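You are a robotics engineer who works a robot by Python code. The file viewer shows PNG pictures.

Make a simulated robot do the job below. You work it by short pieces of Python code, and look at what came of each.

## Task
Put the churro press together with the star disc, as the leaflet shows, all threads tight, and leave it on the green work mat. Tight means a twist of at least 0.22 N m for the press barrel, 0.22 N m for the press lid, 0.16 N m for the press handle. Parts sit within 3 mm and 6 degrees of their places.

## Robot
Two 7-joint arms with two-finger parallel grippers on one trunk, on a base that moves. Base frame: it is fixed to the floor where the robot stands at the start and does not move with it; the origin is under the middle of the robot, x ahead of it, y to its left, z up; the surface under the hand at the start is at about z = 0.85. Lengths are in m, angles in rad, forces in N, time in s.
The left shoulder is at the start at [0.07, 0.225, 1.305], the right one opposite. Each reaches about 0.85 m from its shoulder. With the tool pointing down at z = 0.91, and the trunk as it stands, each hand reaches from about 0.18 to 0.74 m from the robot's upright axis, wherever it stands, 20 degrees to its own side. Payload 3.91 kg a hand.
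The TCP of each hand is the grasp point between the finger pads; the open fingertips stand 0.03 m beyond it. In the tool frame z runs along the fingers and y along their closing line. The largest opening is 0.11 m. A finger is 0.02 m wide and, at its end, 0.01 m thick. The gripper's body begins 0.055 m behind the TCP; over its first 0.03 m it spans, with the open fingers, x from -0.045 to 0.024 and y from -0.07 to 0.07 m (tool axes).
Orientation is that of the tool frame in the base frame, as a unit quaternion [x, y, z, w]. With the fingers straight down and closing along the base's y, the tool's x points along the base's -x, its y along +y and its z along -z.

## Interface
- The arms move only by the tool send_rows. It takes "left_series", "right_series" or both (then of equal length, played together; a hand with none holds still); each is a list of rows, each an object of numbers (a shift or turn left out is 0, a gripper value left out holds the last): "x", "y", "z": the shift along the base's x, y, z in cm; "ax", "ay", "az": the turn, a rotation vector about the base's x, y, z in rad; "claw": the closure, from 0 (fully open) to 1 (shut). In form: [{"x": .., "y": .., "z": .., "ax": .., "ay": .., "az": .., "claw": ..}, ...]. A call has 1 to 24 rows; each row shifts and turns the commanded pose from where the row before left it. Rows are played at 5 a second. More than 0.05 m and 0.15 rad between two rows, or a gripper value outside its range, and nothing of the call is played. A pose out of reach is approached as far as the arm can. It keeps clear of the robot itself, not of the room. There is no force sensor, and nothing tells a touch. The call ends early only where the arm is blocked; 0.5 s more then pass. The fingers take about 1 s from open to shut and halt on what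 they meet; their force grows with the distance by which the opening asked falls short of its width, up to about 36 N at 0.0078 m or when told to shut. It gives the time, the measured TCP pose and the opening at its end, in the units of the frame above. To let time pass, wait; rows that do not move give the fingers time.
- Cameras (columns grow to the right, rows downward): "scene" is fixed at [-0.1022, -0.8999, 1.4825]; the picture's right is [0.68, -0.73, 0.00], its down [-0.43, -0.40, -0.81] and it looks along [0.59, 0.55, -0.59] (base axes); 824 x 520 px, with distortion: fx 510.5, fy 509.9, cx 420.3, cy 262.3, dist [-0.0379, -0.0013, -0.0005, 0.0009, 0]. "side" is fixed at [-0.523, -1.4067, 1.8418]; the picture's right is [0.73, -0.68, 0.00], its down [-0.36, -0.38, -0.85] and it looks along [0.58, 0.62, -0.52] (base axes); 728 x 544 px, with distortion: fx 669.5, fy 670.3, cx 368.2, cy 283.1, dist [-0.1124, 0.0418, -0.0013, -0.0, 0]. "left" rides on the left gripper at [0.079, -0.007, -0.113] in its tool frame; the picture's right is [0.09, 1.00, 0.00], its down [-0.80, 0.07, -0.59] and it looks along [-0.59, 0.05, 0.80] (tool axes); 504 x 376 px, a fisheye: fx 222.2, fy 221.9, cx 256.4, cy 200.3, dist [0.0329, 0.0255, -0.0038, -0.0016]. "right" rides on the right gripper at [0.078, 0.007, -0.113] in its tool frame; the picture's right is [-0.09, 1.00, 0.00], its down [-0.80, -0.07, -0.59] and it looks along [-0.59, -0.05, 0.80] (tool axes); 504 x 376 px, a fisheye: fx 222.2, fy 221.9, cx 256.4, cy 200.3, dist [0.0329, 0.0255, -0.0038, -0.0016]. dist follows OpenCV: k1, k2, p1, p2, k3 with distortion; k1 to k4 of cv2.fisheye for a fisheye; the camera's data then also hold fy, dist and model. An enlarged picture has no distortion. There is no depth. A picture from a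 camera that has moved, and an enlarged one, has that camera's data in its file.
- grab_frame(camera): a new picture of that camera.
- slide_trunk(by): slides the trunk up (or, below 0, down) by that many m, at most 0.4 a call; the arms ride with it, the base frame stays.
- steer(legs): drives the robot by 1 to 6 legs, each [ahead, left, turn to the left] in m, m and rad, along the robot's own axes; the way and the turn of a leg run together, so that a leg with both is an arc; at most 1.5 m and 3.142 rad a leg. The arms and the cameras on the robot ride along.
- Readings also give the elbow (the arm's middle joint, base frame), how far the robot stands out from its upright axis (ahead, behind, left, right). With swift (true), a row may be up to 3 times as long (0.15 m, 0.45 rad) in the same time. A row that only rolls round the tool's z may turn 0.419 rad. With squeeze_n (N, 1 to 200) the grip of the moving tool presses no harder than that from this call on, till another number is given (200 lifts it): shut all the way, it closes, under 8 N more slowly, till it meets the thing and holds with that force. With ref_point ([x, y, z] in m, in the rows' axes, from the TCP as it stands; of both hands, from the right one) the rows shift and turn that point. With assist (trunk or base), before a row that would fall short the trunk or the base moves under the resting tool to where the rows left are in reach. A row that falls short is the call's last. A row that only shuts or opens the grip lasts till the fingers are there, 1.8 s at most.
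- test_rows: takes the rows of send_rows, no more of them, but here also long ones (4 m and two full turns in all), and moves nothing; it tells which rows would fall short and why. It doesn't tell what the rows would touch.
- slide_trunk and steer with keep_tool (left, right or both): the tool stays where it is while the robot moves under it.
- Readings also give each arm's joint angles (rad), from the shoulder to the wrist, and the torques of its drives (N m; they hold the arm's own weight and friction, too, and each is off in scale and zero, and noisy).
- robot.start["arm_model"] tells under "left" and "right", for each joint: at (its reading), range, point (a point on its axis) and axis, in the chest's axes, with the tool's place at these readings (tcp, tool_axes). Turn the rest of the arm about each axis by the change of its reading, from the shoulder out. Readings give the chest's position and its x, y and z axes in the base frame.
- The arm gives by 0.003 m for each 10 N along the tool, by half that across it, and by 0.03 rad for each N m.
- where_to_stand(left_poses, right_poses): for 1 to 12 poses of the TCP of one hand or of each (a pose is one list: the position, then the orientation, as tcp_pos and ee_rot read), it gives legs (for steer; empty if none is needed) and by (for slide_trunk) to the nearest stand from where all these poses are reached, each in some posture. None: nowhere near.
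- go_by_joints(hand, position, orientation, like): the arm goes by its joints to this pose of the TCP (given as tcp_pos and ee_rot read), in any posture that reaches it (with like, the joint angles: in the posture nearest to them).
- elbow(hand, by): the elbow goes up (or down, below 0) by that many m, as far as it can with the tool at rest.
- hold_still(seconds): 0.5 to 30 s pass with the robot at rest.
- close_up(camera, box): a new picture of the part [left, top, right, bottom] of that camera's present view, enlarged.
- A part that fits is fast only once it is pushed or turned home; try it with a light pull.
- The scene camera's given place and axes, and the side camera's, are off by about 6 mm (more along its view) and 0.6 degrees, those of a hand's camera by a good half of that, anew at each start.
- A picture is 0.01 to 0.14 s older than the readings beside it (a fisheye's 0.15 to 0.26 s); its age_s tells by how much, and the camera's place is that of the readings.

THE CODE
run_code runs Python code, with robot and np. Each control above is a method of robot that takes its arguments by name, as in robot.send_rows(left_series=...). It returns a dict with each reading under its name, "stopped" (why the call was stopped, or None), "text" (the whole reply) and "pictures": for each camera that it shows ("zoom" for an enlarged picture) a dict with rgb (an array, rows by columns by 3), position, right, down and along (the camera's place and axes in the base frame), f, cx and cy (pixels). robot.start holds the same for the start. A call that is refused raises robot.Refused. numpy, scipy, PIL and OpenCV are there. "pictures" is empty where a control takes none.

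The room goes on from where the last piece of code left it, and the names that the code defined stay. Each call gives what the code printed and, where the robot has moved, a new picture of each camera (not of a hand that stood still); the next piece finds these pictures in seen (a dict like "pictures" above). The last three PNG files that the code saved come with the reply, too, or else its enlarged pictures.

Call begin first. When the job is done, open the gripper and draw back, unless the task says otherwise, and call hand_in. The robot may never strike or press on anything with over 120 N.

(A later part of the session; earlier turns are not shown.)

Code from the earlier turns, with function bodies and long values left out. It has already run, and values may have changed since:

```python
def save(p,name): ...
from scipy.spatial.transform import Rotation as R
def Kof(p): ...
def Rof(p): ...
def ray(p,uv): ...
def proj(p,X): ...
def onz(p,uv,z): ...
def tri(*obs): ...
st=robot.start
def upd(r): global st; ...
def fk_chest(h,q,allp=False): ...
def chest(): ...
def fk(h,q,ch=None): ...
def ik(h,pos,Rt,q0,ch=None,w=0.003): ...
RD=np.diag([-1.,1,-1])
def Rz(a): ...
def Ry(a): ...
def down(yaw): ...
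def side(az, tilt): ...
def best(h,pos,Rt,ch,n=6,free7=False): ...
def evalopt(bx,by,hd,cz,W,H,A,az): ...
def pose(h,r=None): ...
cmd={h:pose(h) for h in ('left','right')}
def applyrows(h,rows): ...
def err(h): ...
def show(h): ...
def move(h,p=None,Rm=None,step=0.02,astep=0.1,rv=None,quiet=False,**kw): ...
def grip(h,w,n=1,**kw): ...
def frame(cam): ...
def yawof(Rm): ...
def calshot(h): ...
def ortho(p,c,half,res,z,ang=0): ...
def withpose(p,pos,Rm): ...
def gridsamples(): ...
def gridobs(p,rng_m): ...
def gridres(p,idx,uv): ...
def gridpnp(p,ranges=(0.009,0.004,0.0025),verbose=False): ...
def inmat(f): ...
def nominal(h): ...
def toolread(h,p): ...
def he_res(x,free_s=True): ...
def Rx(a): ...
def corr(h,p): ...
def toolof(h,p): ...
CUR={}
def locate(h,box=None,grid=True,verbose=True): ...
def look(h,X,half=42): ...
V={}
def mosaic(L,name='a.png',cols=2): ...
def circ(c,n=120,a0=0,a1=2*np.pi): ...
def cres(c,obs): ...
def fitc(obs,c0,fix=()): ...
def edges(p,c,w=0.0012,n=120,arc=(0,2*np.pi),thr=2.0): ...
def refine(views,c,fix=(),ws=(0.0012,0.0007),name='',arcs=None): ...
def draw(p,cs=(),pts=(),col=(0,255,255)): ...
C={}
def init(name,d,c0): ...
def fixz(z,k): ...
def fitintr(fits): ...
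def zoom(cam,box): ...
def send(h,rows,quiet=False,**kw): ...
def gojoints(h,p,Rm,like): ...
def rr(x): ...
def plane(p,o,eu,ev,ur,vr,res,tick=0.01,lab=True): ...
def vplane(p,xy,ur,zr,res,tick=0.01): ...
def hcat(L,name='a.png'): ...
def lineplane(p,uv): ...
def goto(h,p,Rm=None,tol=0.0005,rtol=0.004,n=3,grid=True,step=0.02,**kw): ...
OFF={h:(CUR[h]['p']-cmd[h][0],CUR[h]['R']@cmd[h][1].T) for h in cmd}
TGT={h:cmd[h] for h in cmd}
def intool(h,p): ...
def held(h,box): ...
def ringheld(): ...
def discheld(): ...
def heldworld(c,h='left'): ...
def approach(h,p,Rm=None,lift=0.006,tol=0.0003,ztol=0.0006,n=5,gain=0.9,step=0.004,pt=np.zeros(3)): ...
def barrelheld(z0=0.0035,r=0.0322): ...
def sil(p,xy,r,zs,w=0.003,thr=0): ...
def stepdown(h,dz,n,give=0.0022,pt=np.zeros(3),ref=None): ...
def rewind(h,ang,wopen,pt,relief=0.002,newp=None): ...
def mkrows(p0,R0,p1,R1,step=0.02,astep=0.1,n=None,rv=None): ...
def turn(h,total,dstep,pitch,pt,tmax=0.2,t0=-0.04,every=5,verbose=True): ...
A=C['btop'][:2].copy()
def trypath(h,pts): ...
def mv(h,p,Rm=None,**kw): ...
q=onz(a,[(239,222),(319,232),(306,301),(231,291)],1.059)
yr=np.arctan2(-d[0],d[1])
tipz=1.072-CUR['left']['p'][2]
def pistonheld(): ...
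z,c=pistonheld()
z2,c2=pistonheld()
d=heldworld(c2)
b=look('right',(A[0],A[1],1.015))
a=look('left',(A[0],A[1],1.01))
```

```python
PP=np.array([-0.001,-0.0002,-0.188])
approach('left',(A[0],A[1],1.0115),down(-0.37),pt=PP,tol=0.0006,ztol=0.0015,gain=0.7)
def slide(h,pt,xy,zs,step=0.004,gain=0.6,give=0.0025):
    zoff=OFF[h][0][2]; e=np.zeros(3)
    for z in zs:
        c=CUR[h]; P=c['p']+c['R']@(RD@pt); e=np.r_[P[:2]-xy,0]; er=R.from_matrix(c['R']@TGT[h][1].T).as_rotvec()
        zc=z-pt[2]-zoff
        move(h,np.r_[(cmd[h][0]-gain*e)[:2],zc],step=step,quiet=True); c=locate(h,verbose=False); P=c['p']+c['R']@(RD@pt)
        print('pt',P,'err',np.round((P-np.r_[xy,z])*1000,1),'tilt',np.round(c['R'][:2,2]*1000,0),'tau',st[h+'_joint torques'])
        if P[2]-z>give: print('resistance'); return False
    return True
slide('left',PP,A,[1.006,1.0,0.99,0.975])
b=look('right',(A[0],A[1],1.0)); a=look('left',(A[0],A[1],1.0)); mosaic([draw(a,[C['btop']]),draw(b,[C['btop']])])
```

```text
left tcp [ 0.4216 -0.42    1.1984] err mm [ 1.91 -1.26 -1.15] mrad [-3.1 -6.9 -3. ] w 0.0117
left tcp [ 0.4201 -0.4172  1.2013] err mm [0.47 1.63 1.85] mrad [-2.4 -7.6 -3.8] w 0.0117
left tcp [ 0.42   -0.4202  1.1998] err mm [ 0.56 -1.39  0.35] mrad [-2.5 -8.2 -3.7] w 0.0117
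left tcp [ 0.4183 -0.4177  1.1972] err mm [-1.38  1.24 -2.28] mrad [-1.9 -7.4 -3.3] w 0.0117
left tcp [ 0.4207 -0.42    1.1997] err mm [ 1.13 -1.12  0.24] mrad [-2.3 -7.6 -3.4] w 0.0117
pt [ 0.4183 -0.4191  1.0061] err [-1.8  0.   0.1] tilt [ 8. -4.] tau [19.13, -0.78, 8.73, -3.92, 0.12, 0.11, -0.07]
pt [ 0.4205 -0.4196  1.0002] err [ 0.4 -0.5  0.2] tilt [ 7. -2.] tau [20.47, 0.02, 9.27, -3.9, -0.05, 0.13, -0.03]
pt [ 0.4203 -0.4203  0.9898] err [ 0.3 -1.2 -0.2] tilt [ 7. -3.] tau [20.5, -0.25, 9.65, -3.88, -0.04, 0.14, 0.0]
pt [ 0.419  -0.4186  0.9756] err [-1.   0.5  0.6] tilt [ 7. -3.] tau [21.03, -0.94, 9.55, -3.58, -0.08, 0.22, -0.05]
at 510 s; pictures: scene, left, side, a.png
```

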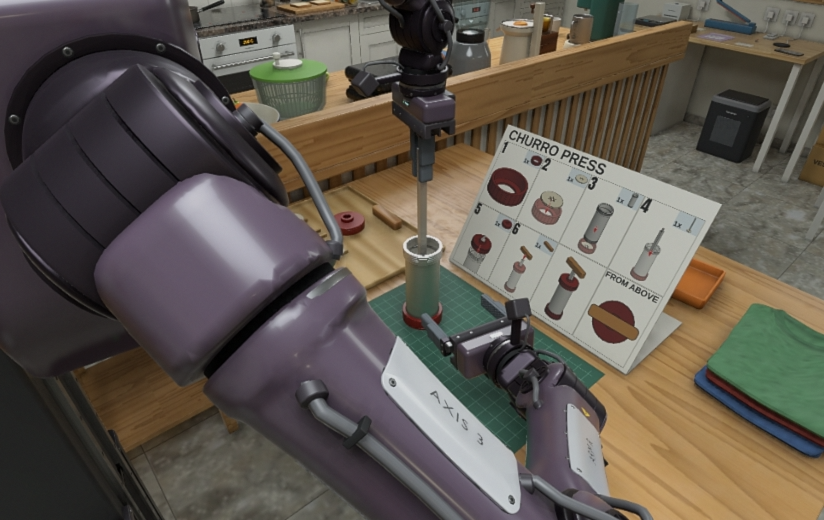

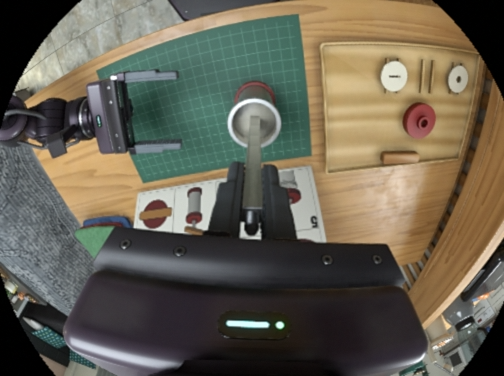

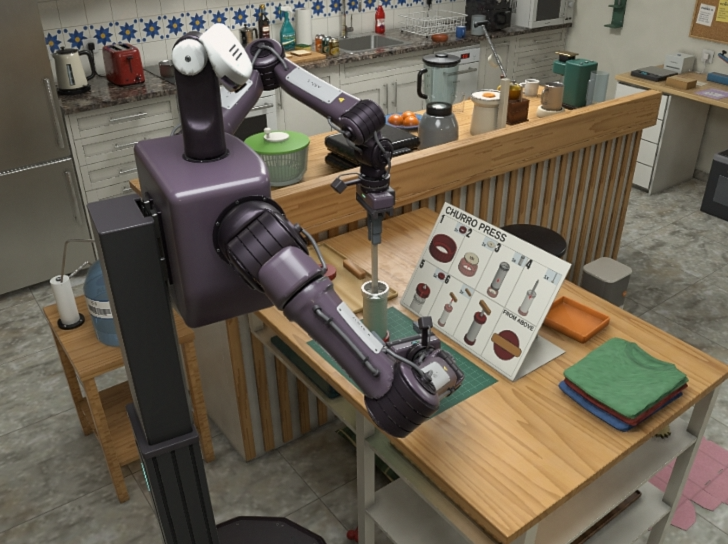

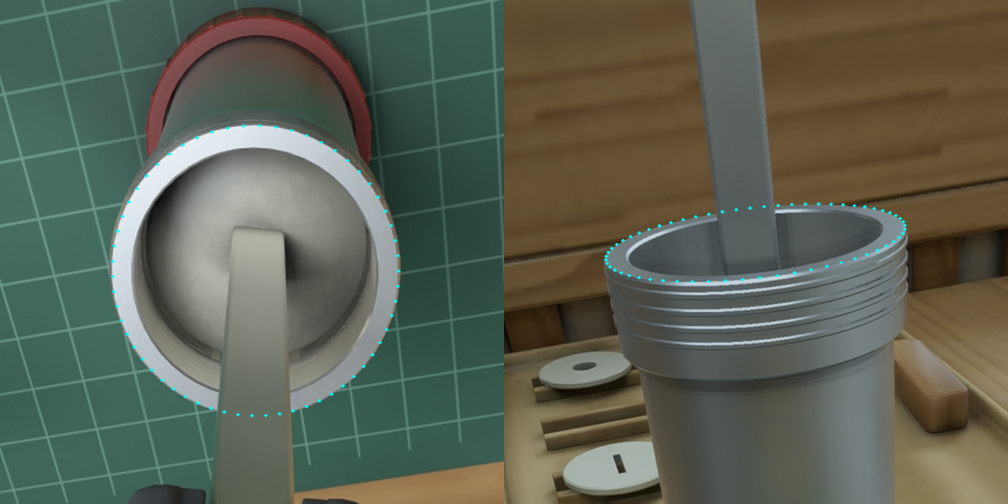

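```python
slide('left',PP,A,[0.955,0.935,0.915,0.895,0.875,0.864,0.860,0.857,0.855],gain=0.35,step=0.005,give=0.002)
b=look('right',(A[0],A[1],1.03),55); a=look('left',(A[0],A[1],1.0),60); mosaic([draw(a,[C['btop']]),draw(b,[C['btop']])])
```

```text
pt [ 0.42   -0.4186  0.9548] err [-0.   0.5 -0.2] tilt [ 7. -2.] tau [21.04, -0.58, 9.79, -2.93, -0.02, 0.15, -0.01]
pt [ 0.4203 -0.4183  0.9357] err [0.3 0.8 0.7] tilt [ 6. -5.] tau [21.4, 0.32, 9.31, -2.93, -0.31, 0.11, -0.04]
pt [ 0.4193 -0.4188  0.9147] err [-0.8  0.3 -0.3] tilt [ 7. -2.] tau [21.35, -0.59, 9.6, -2.64, 0.06, 0.19, -0.05]
pt [ 0.4207 -0.4189  0.8954] err [0.7 0.2 0.4] tilt [ 6. -2.] tau [22.1, 0.53, 10.01, -2.03, 0.0, 0.17, -0.07]
pt [ 0.4197 -0.4193  0.875 ] err [-0.3 -0.2 -0. ] tilt [ 7. -2.] tau [22.07, 0.43, 9.92, -1.66, -0.03, 0.17, -0.03]
pt [ 0.4202 -0.4185  0.8639] err [ 0.2  0.6 -0.1] tilt [ 7. -2.] tau [22.25, -0.05, 9.88, -1.78, -0.05, 0.16, -0.02]
pt [ 0.4198 -0.4194  0.8608] err [-0.2 -0.2  0.8] tilt [ 6. -2.] tau [22.5, 0.25, 9.99, -1.4, -0.06, 0.16, -0.04]
pt [ 0.4202 -0.4192  0.8582] err [ 0.2 -0.1  1.2] tilt [ 6. -1.] tau [21.81, 0.12, 9.63, -1.14, 0.05, 0.13, -0.05]
pt [ 0.4202 -0.4192  0.8582] err [ 0.2 -0.1  3.2] tilt [ 6. -2.] tau [18.6, -0.48, 7.41, -0.9, 0.08, 0.1, -0.03]
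resistance
at 524 s; pictures: scene, left, side, a.png
```

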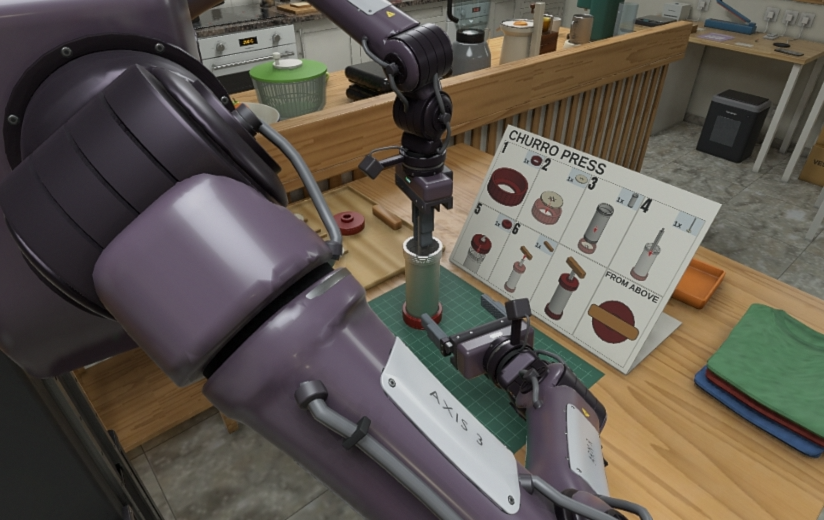

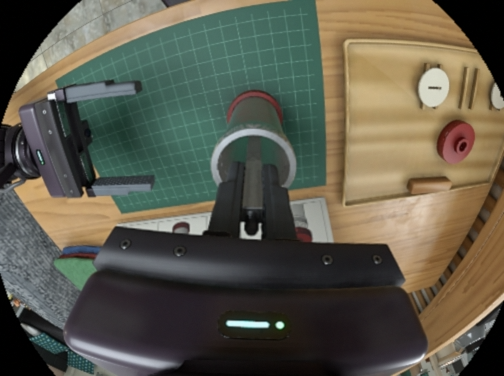

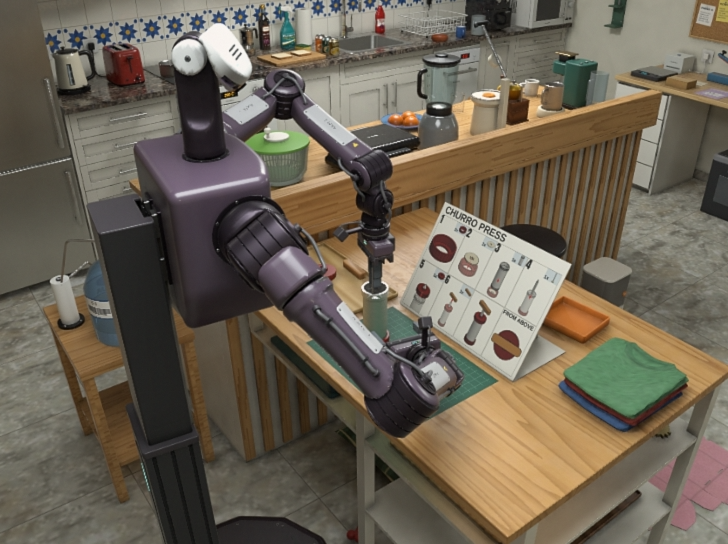

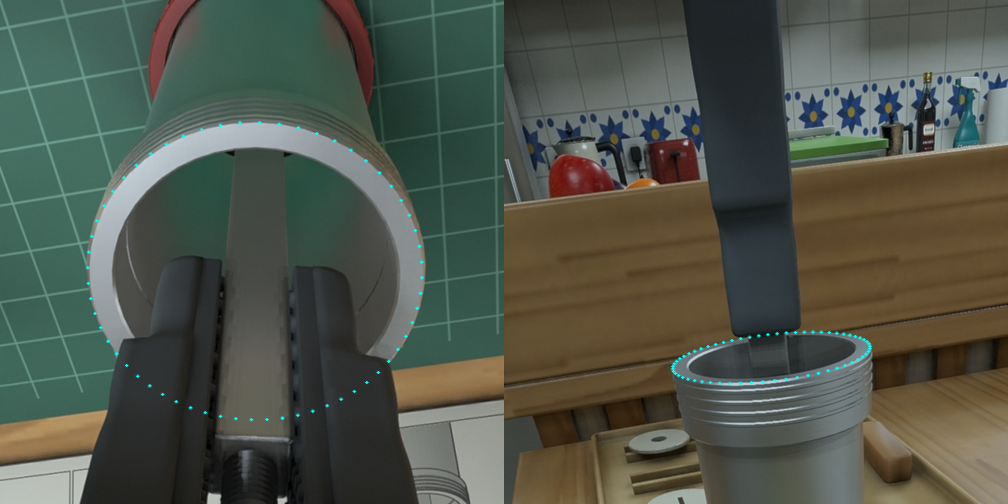

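```python
move('left',cmd['left'][0]+[0,0,0.002],quiet=True)
grip('left',0.04,n=2)
goto('left',(A[0],A[1],1.135),down(-0.37),n=1,step=0.012)
grip('left',0.095,quiet=True)
locate('right'); b=look('right',(A[0],A[1],1.045),55); a=look('left',(A[0],A[1],1.04),50)
C['btop']=refine([a,b],C['btop'],name='btop')
hcat([draw(a,[C['btop']],[np.r_[A,1.076]]),vplane(b,A,(-0.04,0.04),(0.98,1.09),0.00018,0.005)])
```

```text
left t=525.1 pos [ 0.4209 -0.4186  1.0464] w 0.0406 err mm [1.4 2.2 6.6] mrad [-10.   5.  10.] q [ 1.87  0.49 -2.12  1.86 -1.11  0.13  2.79] tau [21.29 -0.75  9.64 -1.28 -0.07  0.13 -0.02]
left at [ 0.4162 -0.4174  1.1346] err mm [-3.9  1.8 -0.4] mrad [ 2.4 -0.4  5.7] w 0.0406
right grid n 210 tool [ 0.3698 -0.5498  0.9608] vs cmd mm [-0.1 -0.6  1.2] mrad [-2.  -0.3  2. ] vs read [-0.1  0.4  1.3]
btop [ 0.42   -0.4183  1.0088  0.0324] D=64.75 [(116, 0.06), (93, 0.21)]
at 529 s; pictures: scene, left, side, a.png
```

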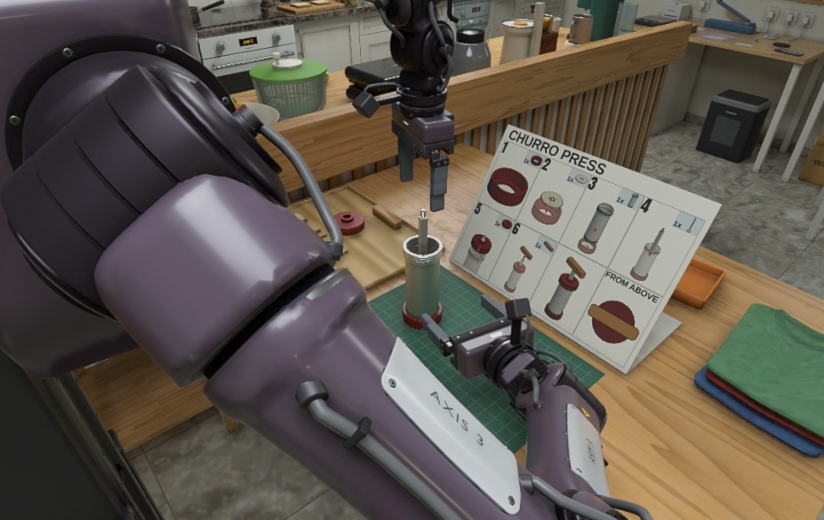

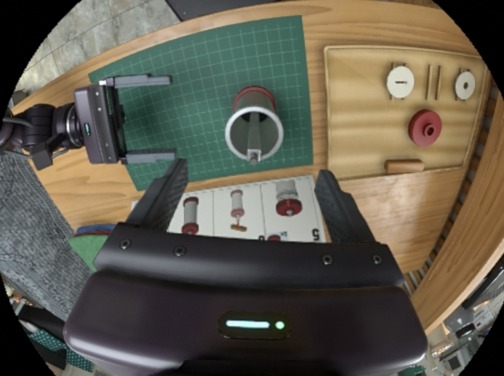

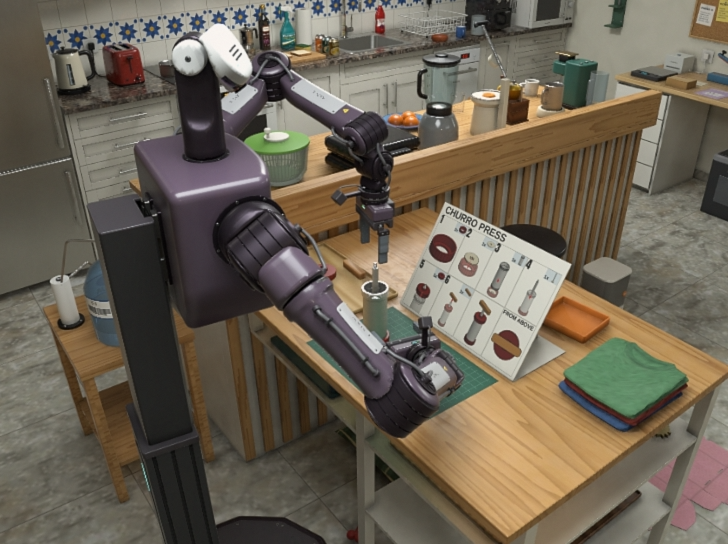

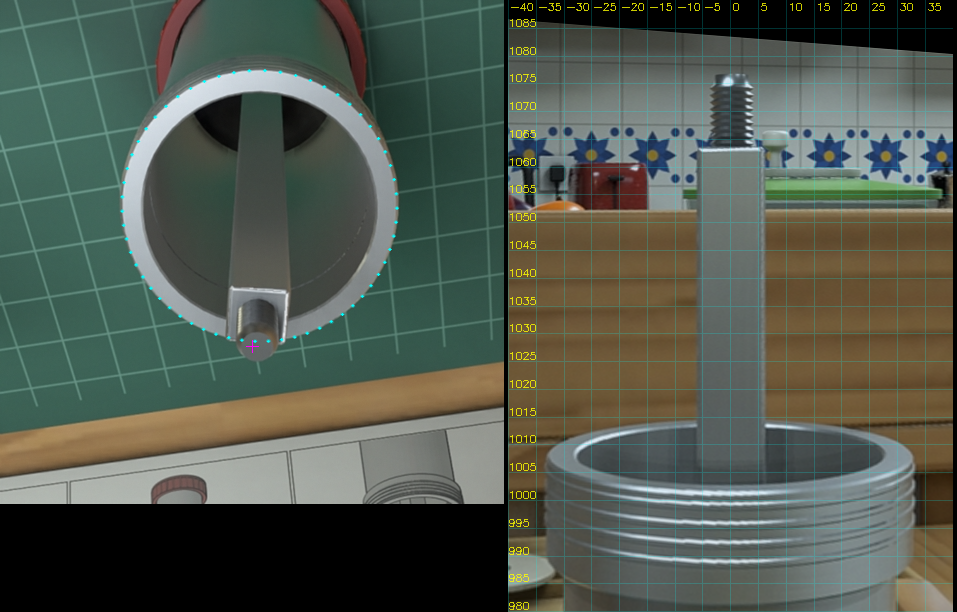

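```python
A=C['btop'][:2].copy()
mv('left',(0.46,-0.28,1.125),down(-0.37),step=0.025,quiet=True)
mv('left',(0.528,-0.0835,0.97),down(-0.37),step=0.025,quiet=True)
goto('left',(0.528,-0.0835,0.925),down(-0.37),n=1,step=0.012,grid=False); show('left')
a=look('left',(0.528,-0.0835,0.874),55); V['lid5']=a
c=refine([a],np.r_[0.528,-0.0835,0.874,0.0387],ws=(0.003,0.001),fix=(2,),name='lid'); c2=refine([a],np.r_[c[:2],0.882,0.0148],ws=(0.002,0.001),fix=(2,),name='boss'); c3=refine([a],np.r_[c2[:3],0.0096],ws=(0.0015,0.001),fix=(2,),name='hole')
for k,cc in (('lid_out',c),('lid_boss',c2)): refine([V['lid1'],V['lid2'],V['ringR'],a],cc,name=k+' multi')
save(draw(a,[c,c2,c3]),'a.png')
```

```text
left at [ 0.5291 -0.0842  0.9258] err mm [ 1.1 -0.7  0.8] mrad [ 2.   3.7 -4.8] w 0.0951
left t=536.2 pos [ 0.5293 -0.0846  0.9252] w 0.0951 err mm [-1.   2.2  5. ] mrad [-6.  6.  3.] q [ 1.54  1.08 -2.15  1.32 -0.98  0.13  1.74] tau [19.03  0.97  8.37 -1.01 -0.07  0.13 -0.02]
lid [ 0.5266 -0.084   0.874   0.0384] D=76.79 [(118, 0.06)]
boss [ 0.5271 -0.0841  0.882   0.0148] D=29.67 [(120, 0.04)]
hole [ 0.5271 -0.084   0.882   0.0093] D=18.53 [(119, 0.08)]
lid_out multi [ 0.5269 -0.084   0.8738  0.0384] D=76.80 [(81, 0.24), (52, 0.45), (46, 0.27), (114, 0.14)]
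lid_boss multi [ 0.5279 -0.0835  0.882   0.0148] D=29.61 [(116, 0.15), (115, 0.13), (71, 0.25), (74, 0.41)]
at 536 s; pictures: scene, left, side, a.png
```

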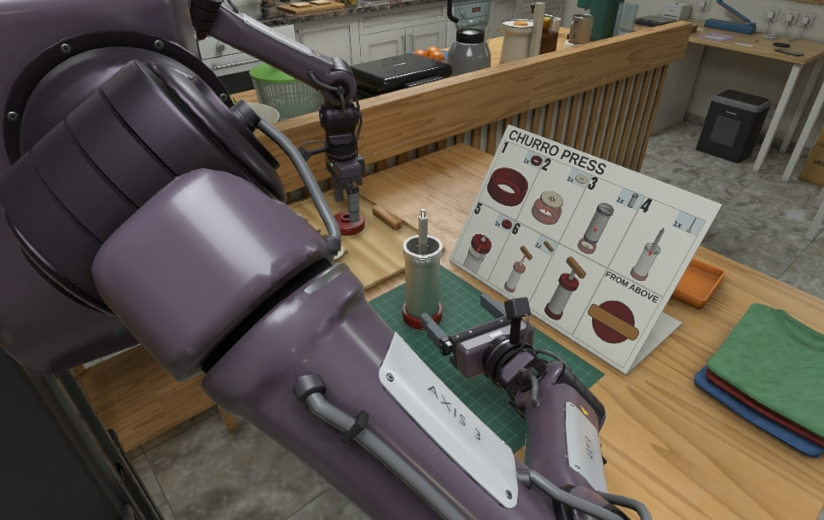

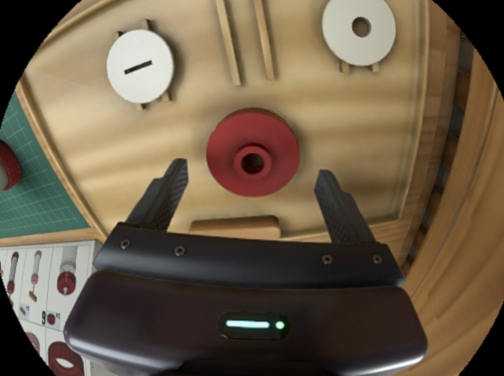

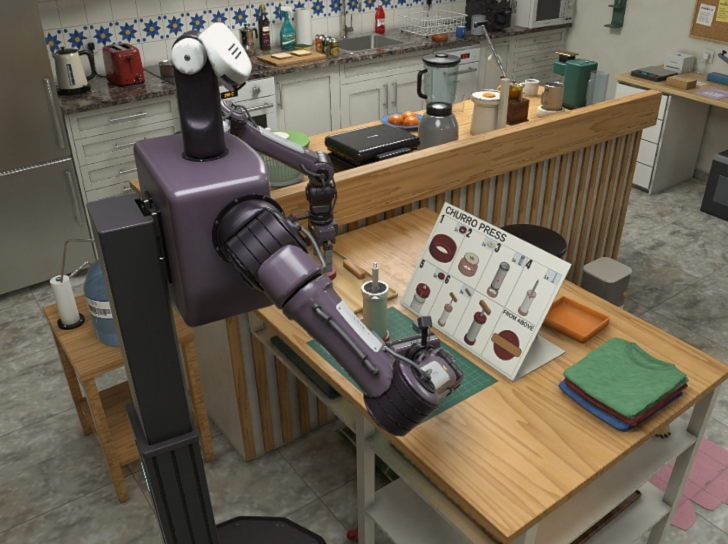

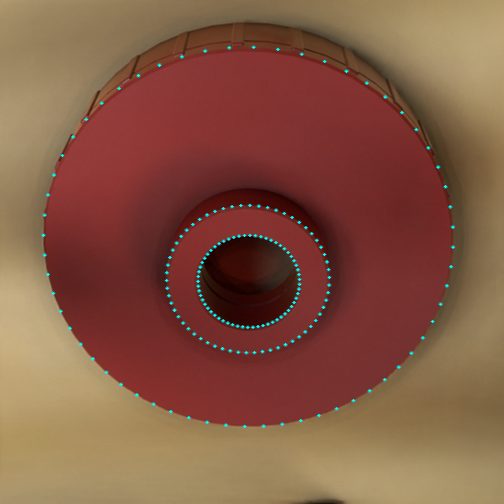

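```python
goto('left',(0.5271,-0.084,0.891),down(-0.37),n=1,step=0.008,grid=False)
def lidheld(zt=-0.0175,c0=(0,0)):
    z=held('left',[188,108,324,244]); c=refine([z],np.array([c0[0],c0[1],zt,0.0385]),ws=(0.003,0.0015,0.001),fix=(3,),name='lid in tool'); c2=refine([z],np.r_[c[:2],c[2]+0.009,0.0148],ws=(0.0015,0.001),fix=(3,),name='boss'); return z,c,c2
z,c,c2=lidheld()
if abs(c[0])>0.0008:
    d=cmd['left'][1]@(RD@np.r_[c[0],c[1],0])*0.6; move('left',cmd['left'][0]+d+[0,0,0.004],quiet=True); move('left',cmd['left'][0]-[0,0,0.004]); z,c,c2=lidheld()
grip('left',0,n=4,squeeze_n=34)
z,c,c2=lidheld()
move('left',cmd['left'][0]+[0,0,0.012],step=0.003); z2,c,c2=lidheld()
mosaic([z,draw(z2,[c,c2])])
```

```text
left at [ 0.5268 -0.0831  0.8915] err mm [-0.3  0.9  0.5] mrad [-6.9  0.1  5.9] w 0.0951
lid in tool [-0.0002 -0.0003 -0.0178  0.0385] D=77.00 [(112, 0.06)]
boss [-0.0001 -0.0004 -0.0088  0.0148] D=29.60 [(110, 0.05)]
left t=539.5 pos [ 0.5274 -0.0827  0.892 ] w 0.077 err mm [-0.9  3.9  6.6] mrad [-7.  5.  6.] q [ 1.49  1.03 -2.2   1.27 -0.88  0.15  1.77] tau [18.91  2.29  7.34 -1.58 -0.16  0.17 -0.08]
lid in tool [-0.0001 -0.0003 -0.0173  0.0385] D=77.00 [(114, 0.07)]
boss [ 0.0002 -0.0002 -0.0085  0.0148] D=29.60 [(114, 0.08)]
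left t=540.7 pos [ 0.527  -0.0844  0.9028] w 0.077 err mm [-1.3  2.2  5.4] mrad [-9.  7.  6.] q [ 1.52  1.05 -2.2   1.3  -0.91  0.14  1.76] tau [18.66  0.41  8.16 -1.76 -0.08  0.17 -0.02]
lid in tool [-0.001  -0.0003 -0.0164  0.0385] D=77.00 [(117, 0.17)]
boss [ 0.0003 -0.0002 -0.0087  0.0148] D=29.60 [(112, 0.09)]
at 541 s; pictures: scene, left, side, a.png
```

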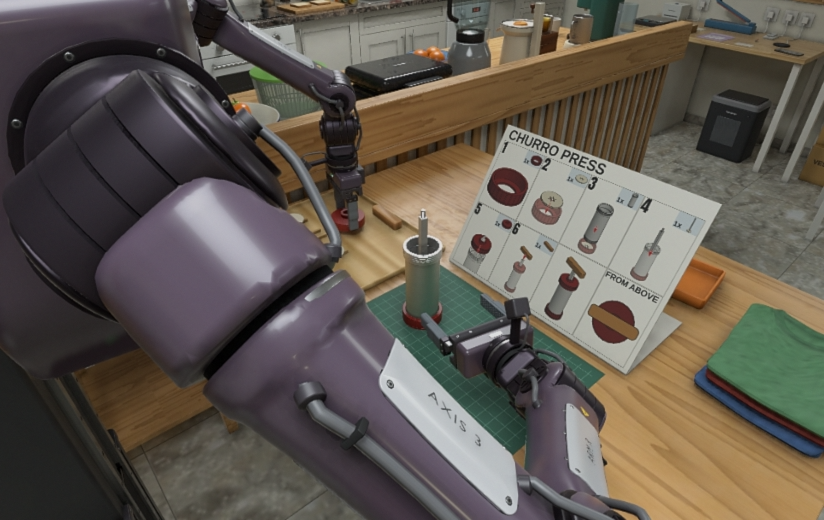

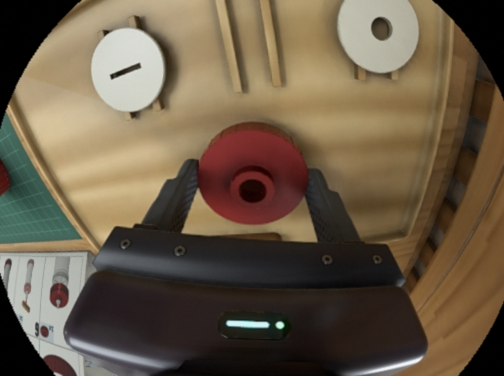

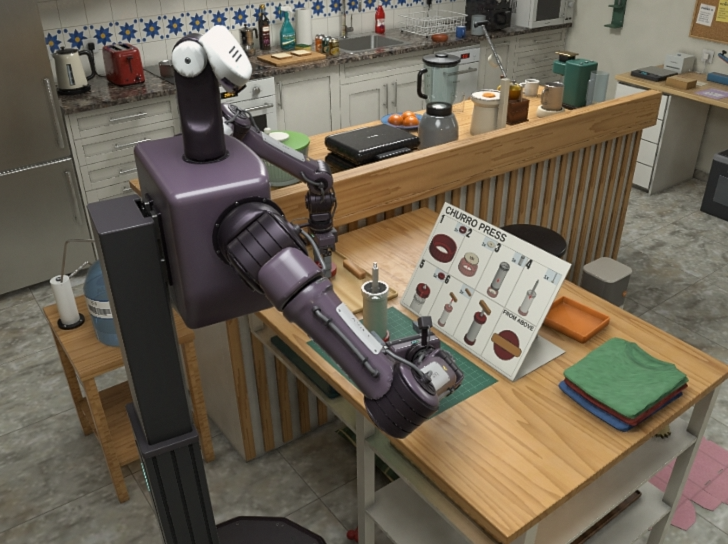

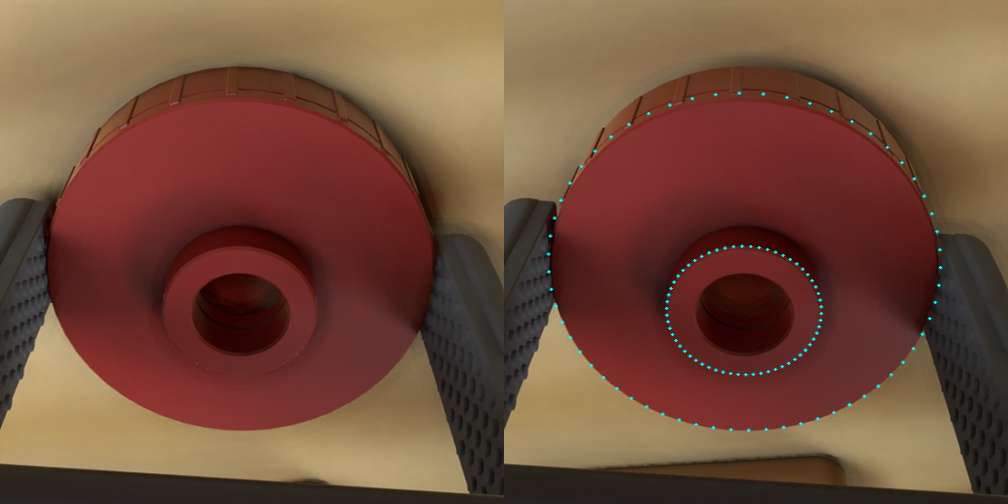

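```python
PL=np.array([0.0001,-0.0002,-0.0215])
mv('left',(0.52,-0.10,1.0),down(-0.37),step=0.015,quiet=True)
mv('left',(0.46,-0.28,1.13),down(-0.37),step=0.018,quiet=True)
goto('left',(A[0],A[1],1.13),down(-0.37),n=1,step=0.015)
goto('left',(A[0],A[1],1.116),down(-0.37),n=1,step=0.004)
z2,c,c2=lidheld()
locate('right'); b=look('right',(A[0],A[1],1.06),55)
hcat([draw(z2,[c,c2]),vplane(b,A,(-0.05,0.05),(1.0,1.11),0.0002,0.005)])
```

```text
left at [ 0.4223 -0.4192  1.1298] err mm [ 2.3 -0.9 -0.2] mrad [ 3.6 -5.5 -4. ] w 0.077
left at [ 0.419  -0.4207  1.1155] err mm [-1.  -2.4 -0.5] mrad [1.2 0.4 0.4] w 0.077
lid in tool [ 0.0001 -0.0003 -0.0174  0.0385] D=77.00 [(116, 0.09)]
boss [-0.     -0.0003 -0.0082  0.0148] D=29.60 [(118, 0.05)]
right grid n 203 tool [ 0.3699 -0.5499  0.9608] vs cmd mm [-0.  -0.7  1.2] mrad [-2.  -0.4  1.9] vs read [-0.1  0.   0.4]
at 551 s; pictures: scene, left, side, a.png
```

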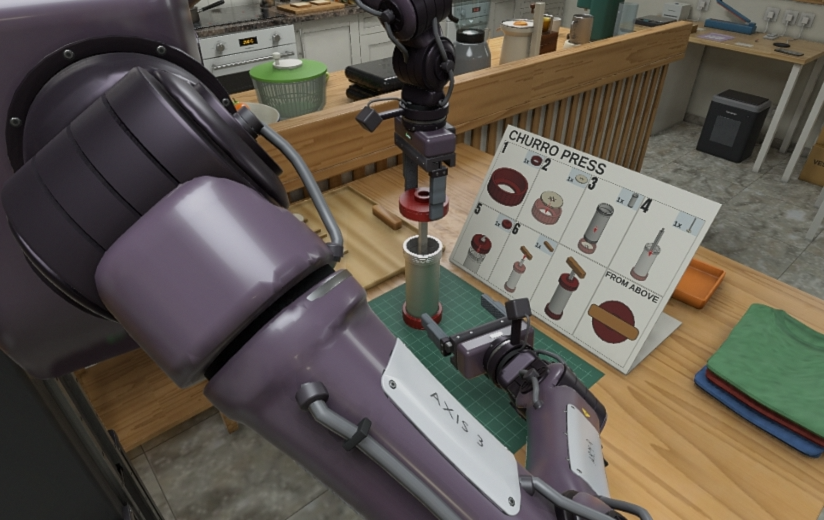

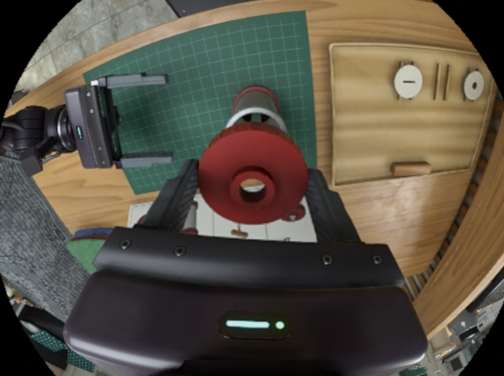

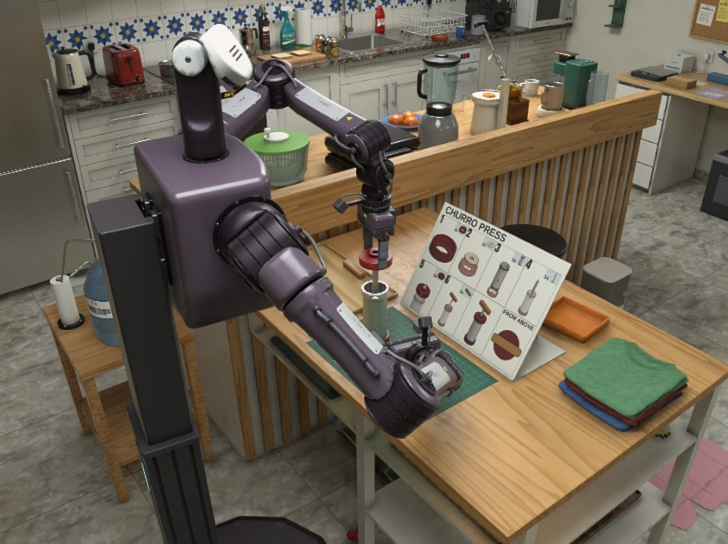

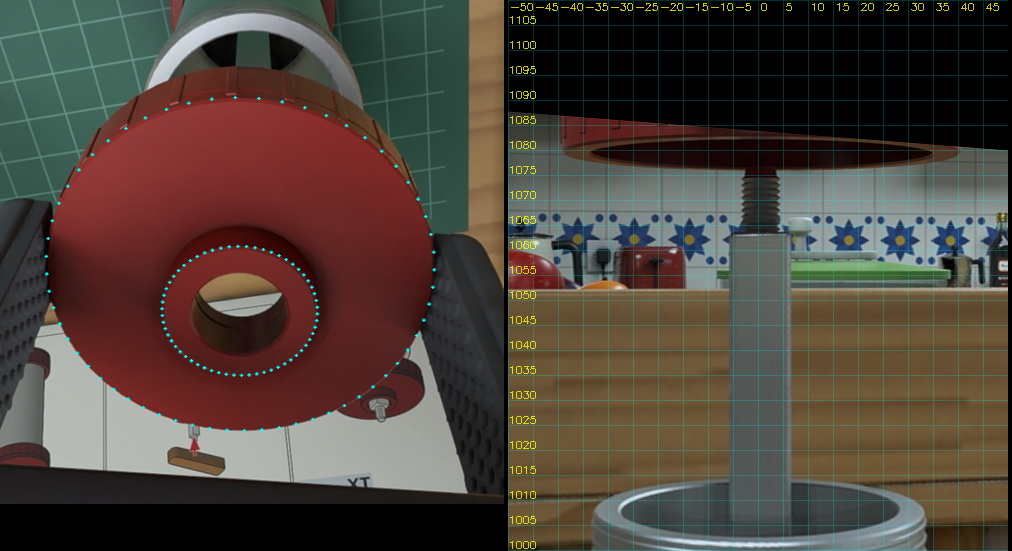

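```python
slide('left',PL,A,[1.088,1.082,1.077,1.072,1.068,1.066],gain=0.35,step=0.003,give=0.002)
z2,c,c2=lidheld(); b=look('right',(A[0],A[1],1.06),55)
hcat([z2['rgb'],vplane(b,A,(-0.05,0.05),(1.0,1.11),0.0002,0.005)])
```

```text
pt [ 0.4199 -0.419   1.0878] err [-0.1 -0.7 -0.2] tilt [-1.  1.] tau [21.38, -0.74, 9.77, -1.91, -0.04, 0.16, -0.03]
pt [ 0.4203 -0.4186  1.0824] err [ 0.2 -0.3  0.4] tilt [-1.  1.] tau [21.89, 0.5, 10.11, -1.97, -0.03, 0.14, 0.01]
pt [ 0.4202 -0.4188  1.0772] err [ 0.2 -0.4  0.2] tilt [-0.  1.] tau [21.41, -0.24, 10.02, -2.09, -0.04, 0.16, -0.03]
pt [ 0.4192 -0.4187  1.0725] err [-0.8 -0.4  0.5] tilt [-1.  1.] tau [21.28, 0.22, 10.03, -2.08, -0.03, 0.14, -0.05]
pt [ 0.4203 -0.4189  1.0674] err [ 0.3 -0.6 -0.6] tilt [-1.  1.] tau [21.89, 0.25, 9.89, -1.65, -0.04, 0.16, -0.03]
pt [ 0.4193 -0.4187  1.0654] err [-0.7 -0.4 -0.6] tilt [-0.  1.] tau [21.56, 0.55, 10.15, -1.79, -0.02, 0.15, -0.02]
lid in tool [ 0.0001 -0.0003 -0.0175  0.0385] D=77.00 [(113, 0.06)]
boss [ 0.0001 -0.0002 -0.0084  0.0148] D=29.60 [(116, 0.05)]
at 559 s; pictures: scene, left, side, a.png
```

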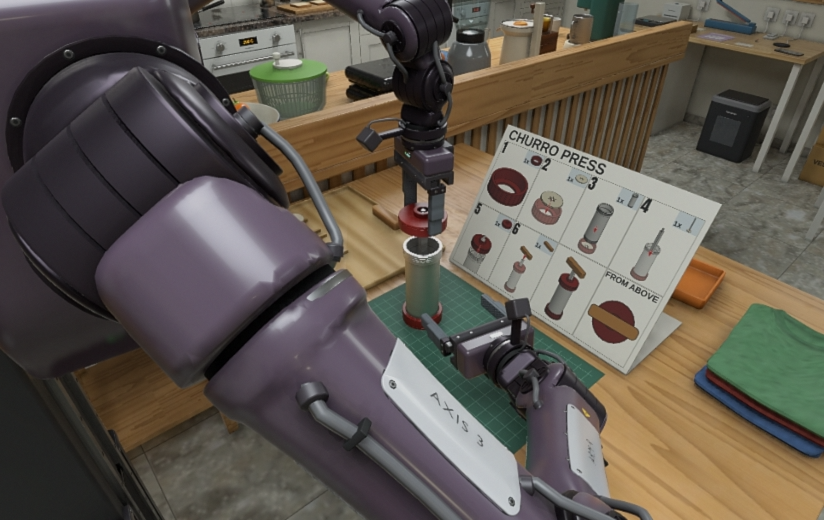

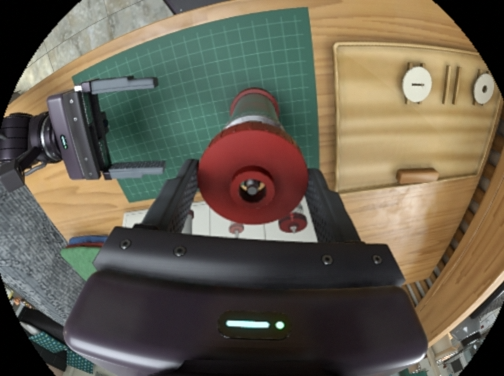

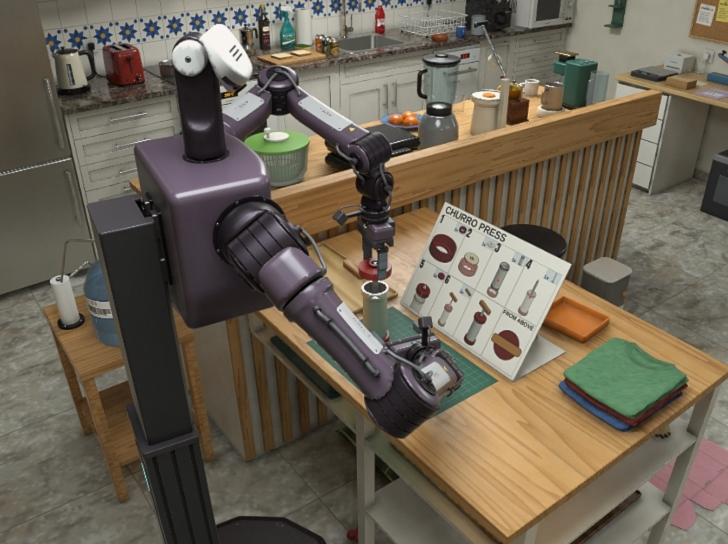

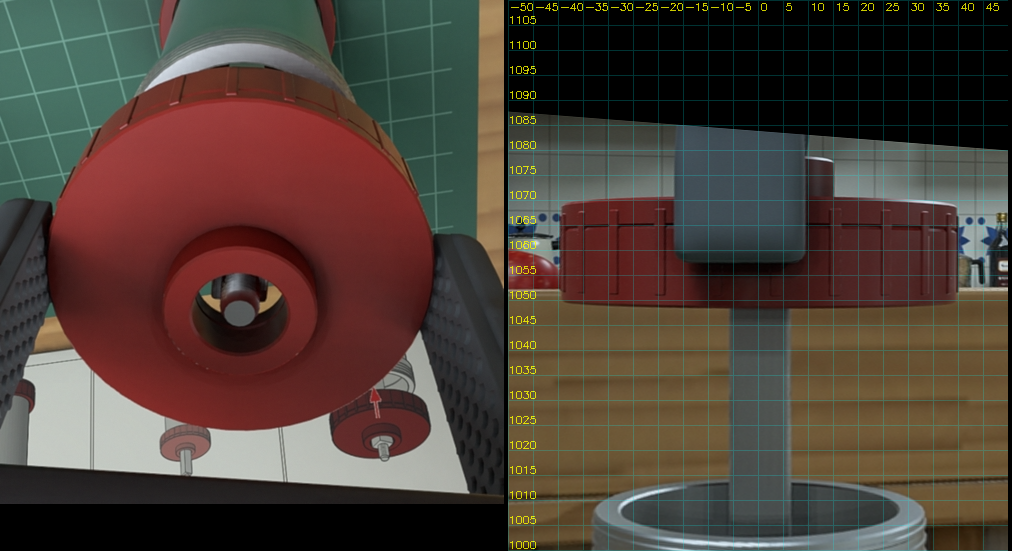

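```python
ok=slide('left',PL,A,[1.062,1.058,1.052,1.044,1.036,1.031,1.028],gain=0.3,step=0.003,give=0.002)
z2,c,c2=lidheld(); b=look('right',(A[0],A[1],1.02),55)
hcat([z2['rgb'],vplane(b,A,(-0.05,0.05),(0.97,1.08),0.0002,0.005)])
```

```text
pt [ 0.4201 -0.4188  1.0621] err [ 0.1 -0.4  0.1] tilt [-1.  1.] tau [21.45, 0.27, 10.31, -1.48, -0.03, 0.19, -0.05]
pt [ 0.4201 -0.4181  1.058 ] err [ 0.   0.2 -0. ] tilt [-1.  1.] tau [21.8, 0.63, 9.99, -1.86, -0.11, 0.14, -0.03]
pt [ 0.4201 -0.4169  1.0517] err [ 0.1  1.5 -0.3] tilt [-1.  1.] tau [21.19, -0.6, 9.8, -1.71, -0.07, 0.11, -0.02]
pt [ 0.4198 -0.4175  1.0442] err [-0.2  0.8  0.2] tilt [-1.  1.] tau [22.36, 0.45, 9.8, -1.47, -0.1, 0.19, -0.02]
pt [ 0.4202 -0.4174  1.0357] err [ 0.2  0.9 -0.3] tilt [-1.  1.] tau [21.95, -0.34, 9.8, -1.18, -0.06, 0.12, -0.04]
pt [ 0.4194 -0.4189  1.0314] err [-0.6 -0.6  0.4] tilt [-1.  1.] tau [22.27, 0.59, 9.94, -1.32, -0.04, 0.14, -0.1]
pt [ 0.42   -0.4183  1.0278] err [-0.   0.  -0.2] tilt [-1.  1.] tau [22.02, -0.59, 9.91, -1.19, -0.04, 0.14, -0.05]
lid in tool [ 0.0001 -0.0003 -0.0174  0.0385] D=77.00 [(109, 0.08)]
boss [-0.     -0.0003 -0.0082  0.0148] D=29.60 [(109, 0.04)]
at 568 s; pictures: scene, left, side, a.png
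```

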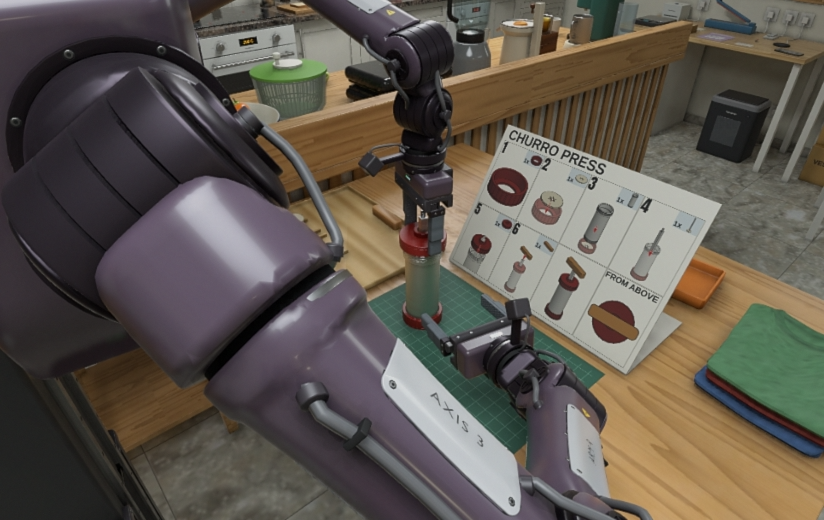

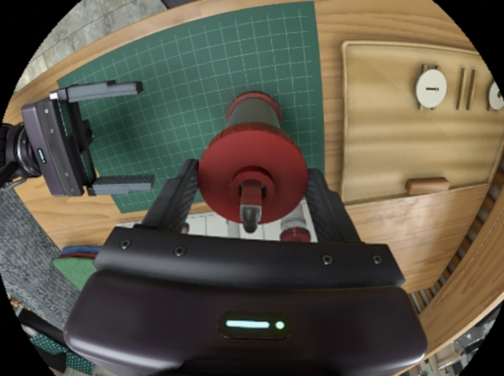

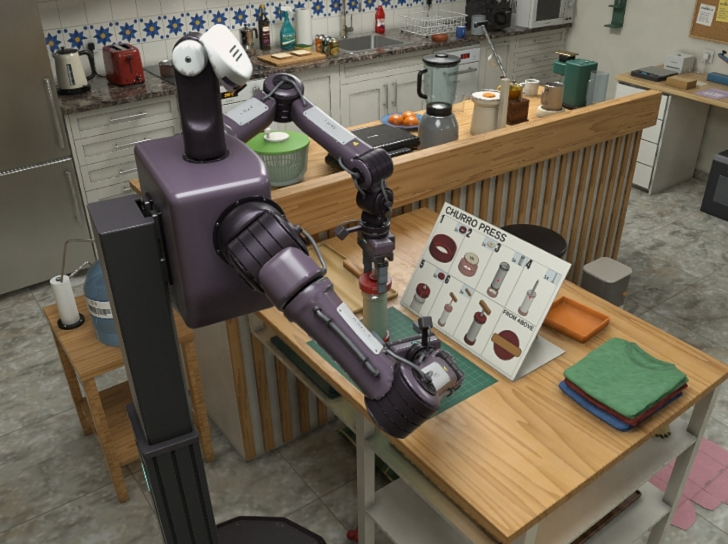

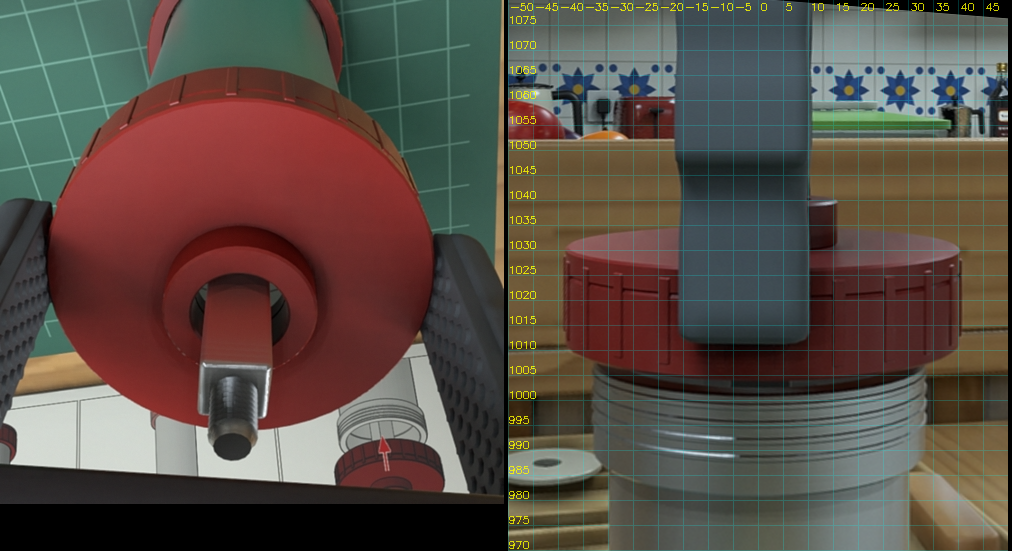

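```python
ok=slide('left',PL,A+[-0.0004,0.0001],[1.025,1.0225,1.020,1.0175,1.015,1.0125],gain=0.25,step=0.002,give=0.0015)
z2,c,c2=lidheld(); b=look('right',(A[0],A[1],1.02),55)
hcat([z2['rgb'],vplane(b,A,(-0.05,0.05),(0.97,1.08),0.0002,0.005)])
```

```text
pt [ 0.4206 -0.4188  1.0247] err [ 0.9 -0.6 -0.3] tilt [-0.  1.] tau [21.62, 0.3, 9.93, -1.02, -0.06, 0.18, -0.01]
pt [ 0.4202 -0.4193  1.0241] err [ 0.5 -1.1  1.6] tilt [-1.  2.] tau [19.96, -0.6, 8.6, -0.72, -0.1, 0.17, -0.02]
resistance
lid in tool [ 0.0003 -0.0002 -0.0178  0.0385] D=77.00 [(111, 0.12)]
boss [ 0.0001 -0.0003 -0.0081  0.0148] D=29.60 [(111, 0.04)]
at 570 s; pictures: scene, left, side, a.png
```

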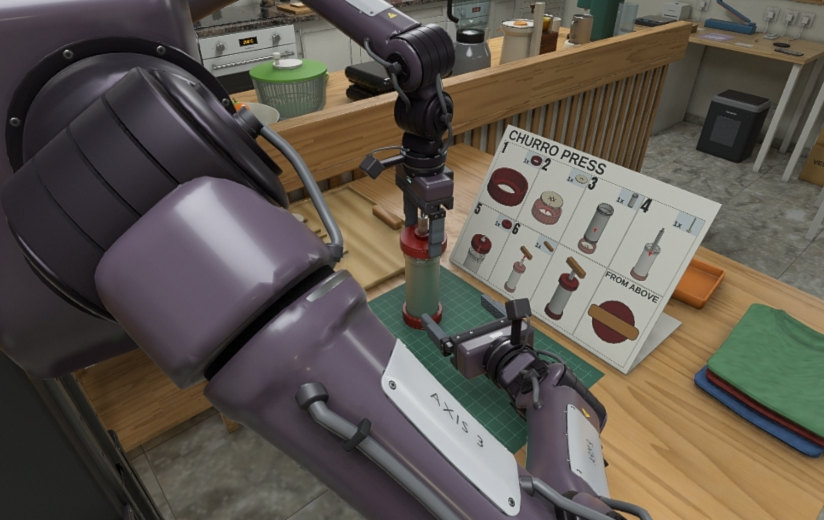

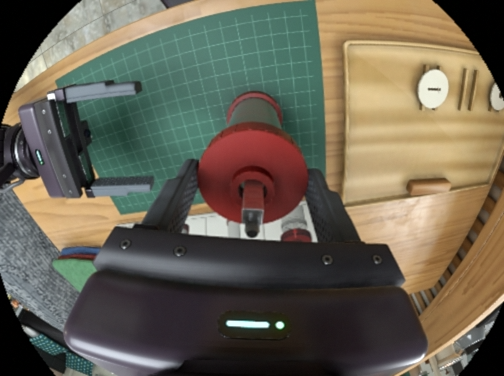

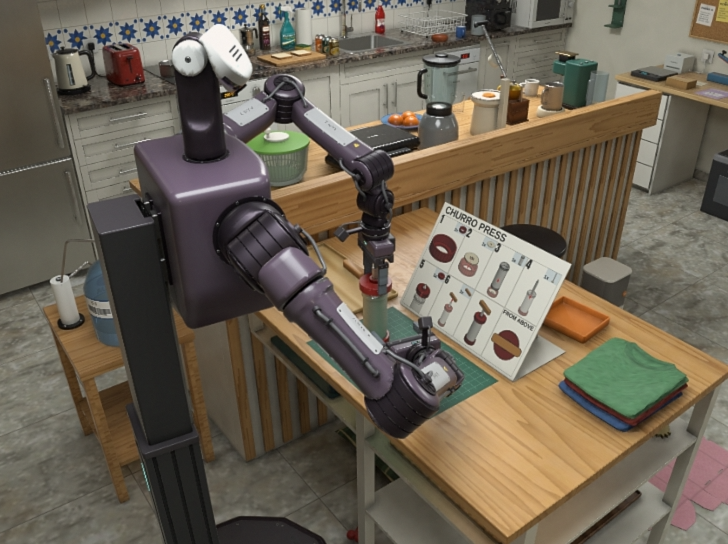

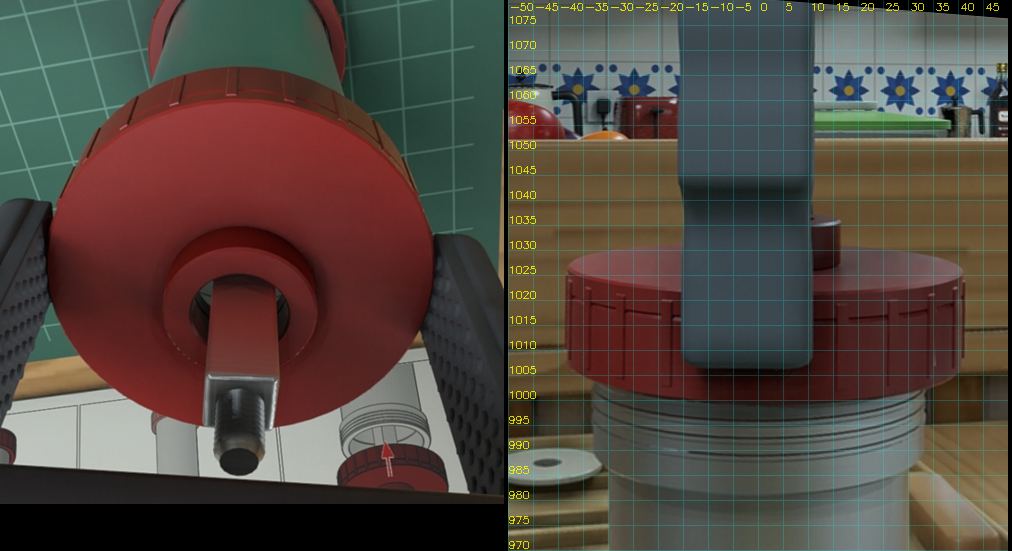

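```python
def latR(b,xy,r,z,w=0.003):
    eu,o=sil(b,xy,r,z,w=w); return np.round(np.median(o[:,1]),2),np.round(np.median(o[:,2]),1)
move('left',cmd['left'][0]+[-0.0003,0.0004,0.0035],quiet=True)
for i in range(5):
    c=locate('left',verbose=False); P=c['p']+c['R']@(RD@PL); e=P[:2]-(A+[-0.0003,0.0001]); print(P,np.round(e*1000,2))
    if np.hypot(*e)<0.00045: break
    move('left',cmd['left'][0]+np.r_[-0.35*e,0],quiet=True)
b=look('right',(A[0],A[1],1.0),55); print('lid',latR(b,A,0.0392,P[2]+np.array([-0.01,-0.007,-0.004])),'barrel',latR(b,A,0.0298,[0.965,0.975,0.985]))
z0=stepdown('left',0.002,6,give=0.0018,pt=PL,ref=OFF['left'][0][2])
b=look('right',(A[0],A[1],1.02),55)
hcat([vplane(b,A,(-0.05,0.05),(0.97,1.08),0.0002,0.005)])
```

```text
[ 0.4194 -0.4182  1.0273] [-0.3   0.01]
lid (np.float64(0.1), np.float64(78.7)) barrel (np.float64(0.0), np.float64(59.7))
tcp [ 0.4198 -0.418   1.046 ] pt [ 0.4198 -0.4182  1.0245] give 0.5 tilt [-0.7  1.1] tau [21.43, 0.44, 9.79, -1.32, -0.03, 0.17, -0.04]
tcp [ 0.4188 -0.418   1.0442] pt [ 0.4188 -0.4182  1.0227] give 0.7 tilt [-0.8  1. ] tau [21.86, 0.32, 9.89, -1.01, -0.04, 0.16, -0.05]
tcp [ 0.4196 -0.4174  1.0414] pt [ 0.4196 -0.4176  1.0199] give -0.1 tilt [-0.9 -0.8] tau [22.29, 0.19, 9.71, -1.49, -0.16, 0.1, -0.06]
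tcp [ 0.4193 -0.4172  1.0413] pt [ 0.4193 -0.4175  1.0198] give 1.8 tilt [ 0.7 -1.5] tau [20.58, -0.26, 9.08, -1.2, -0.12, 0.01, -0.01]
at 575 s; pictures: scene, left, side, a.png
```

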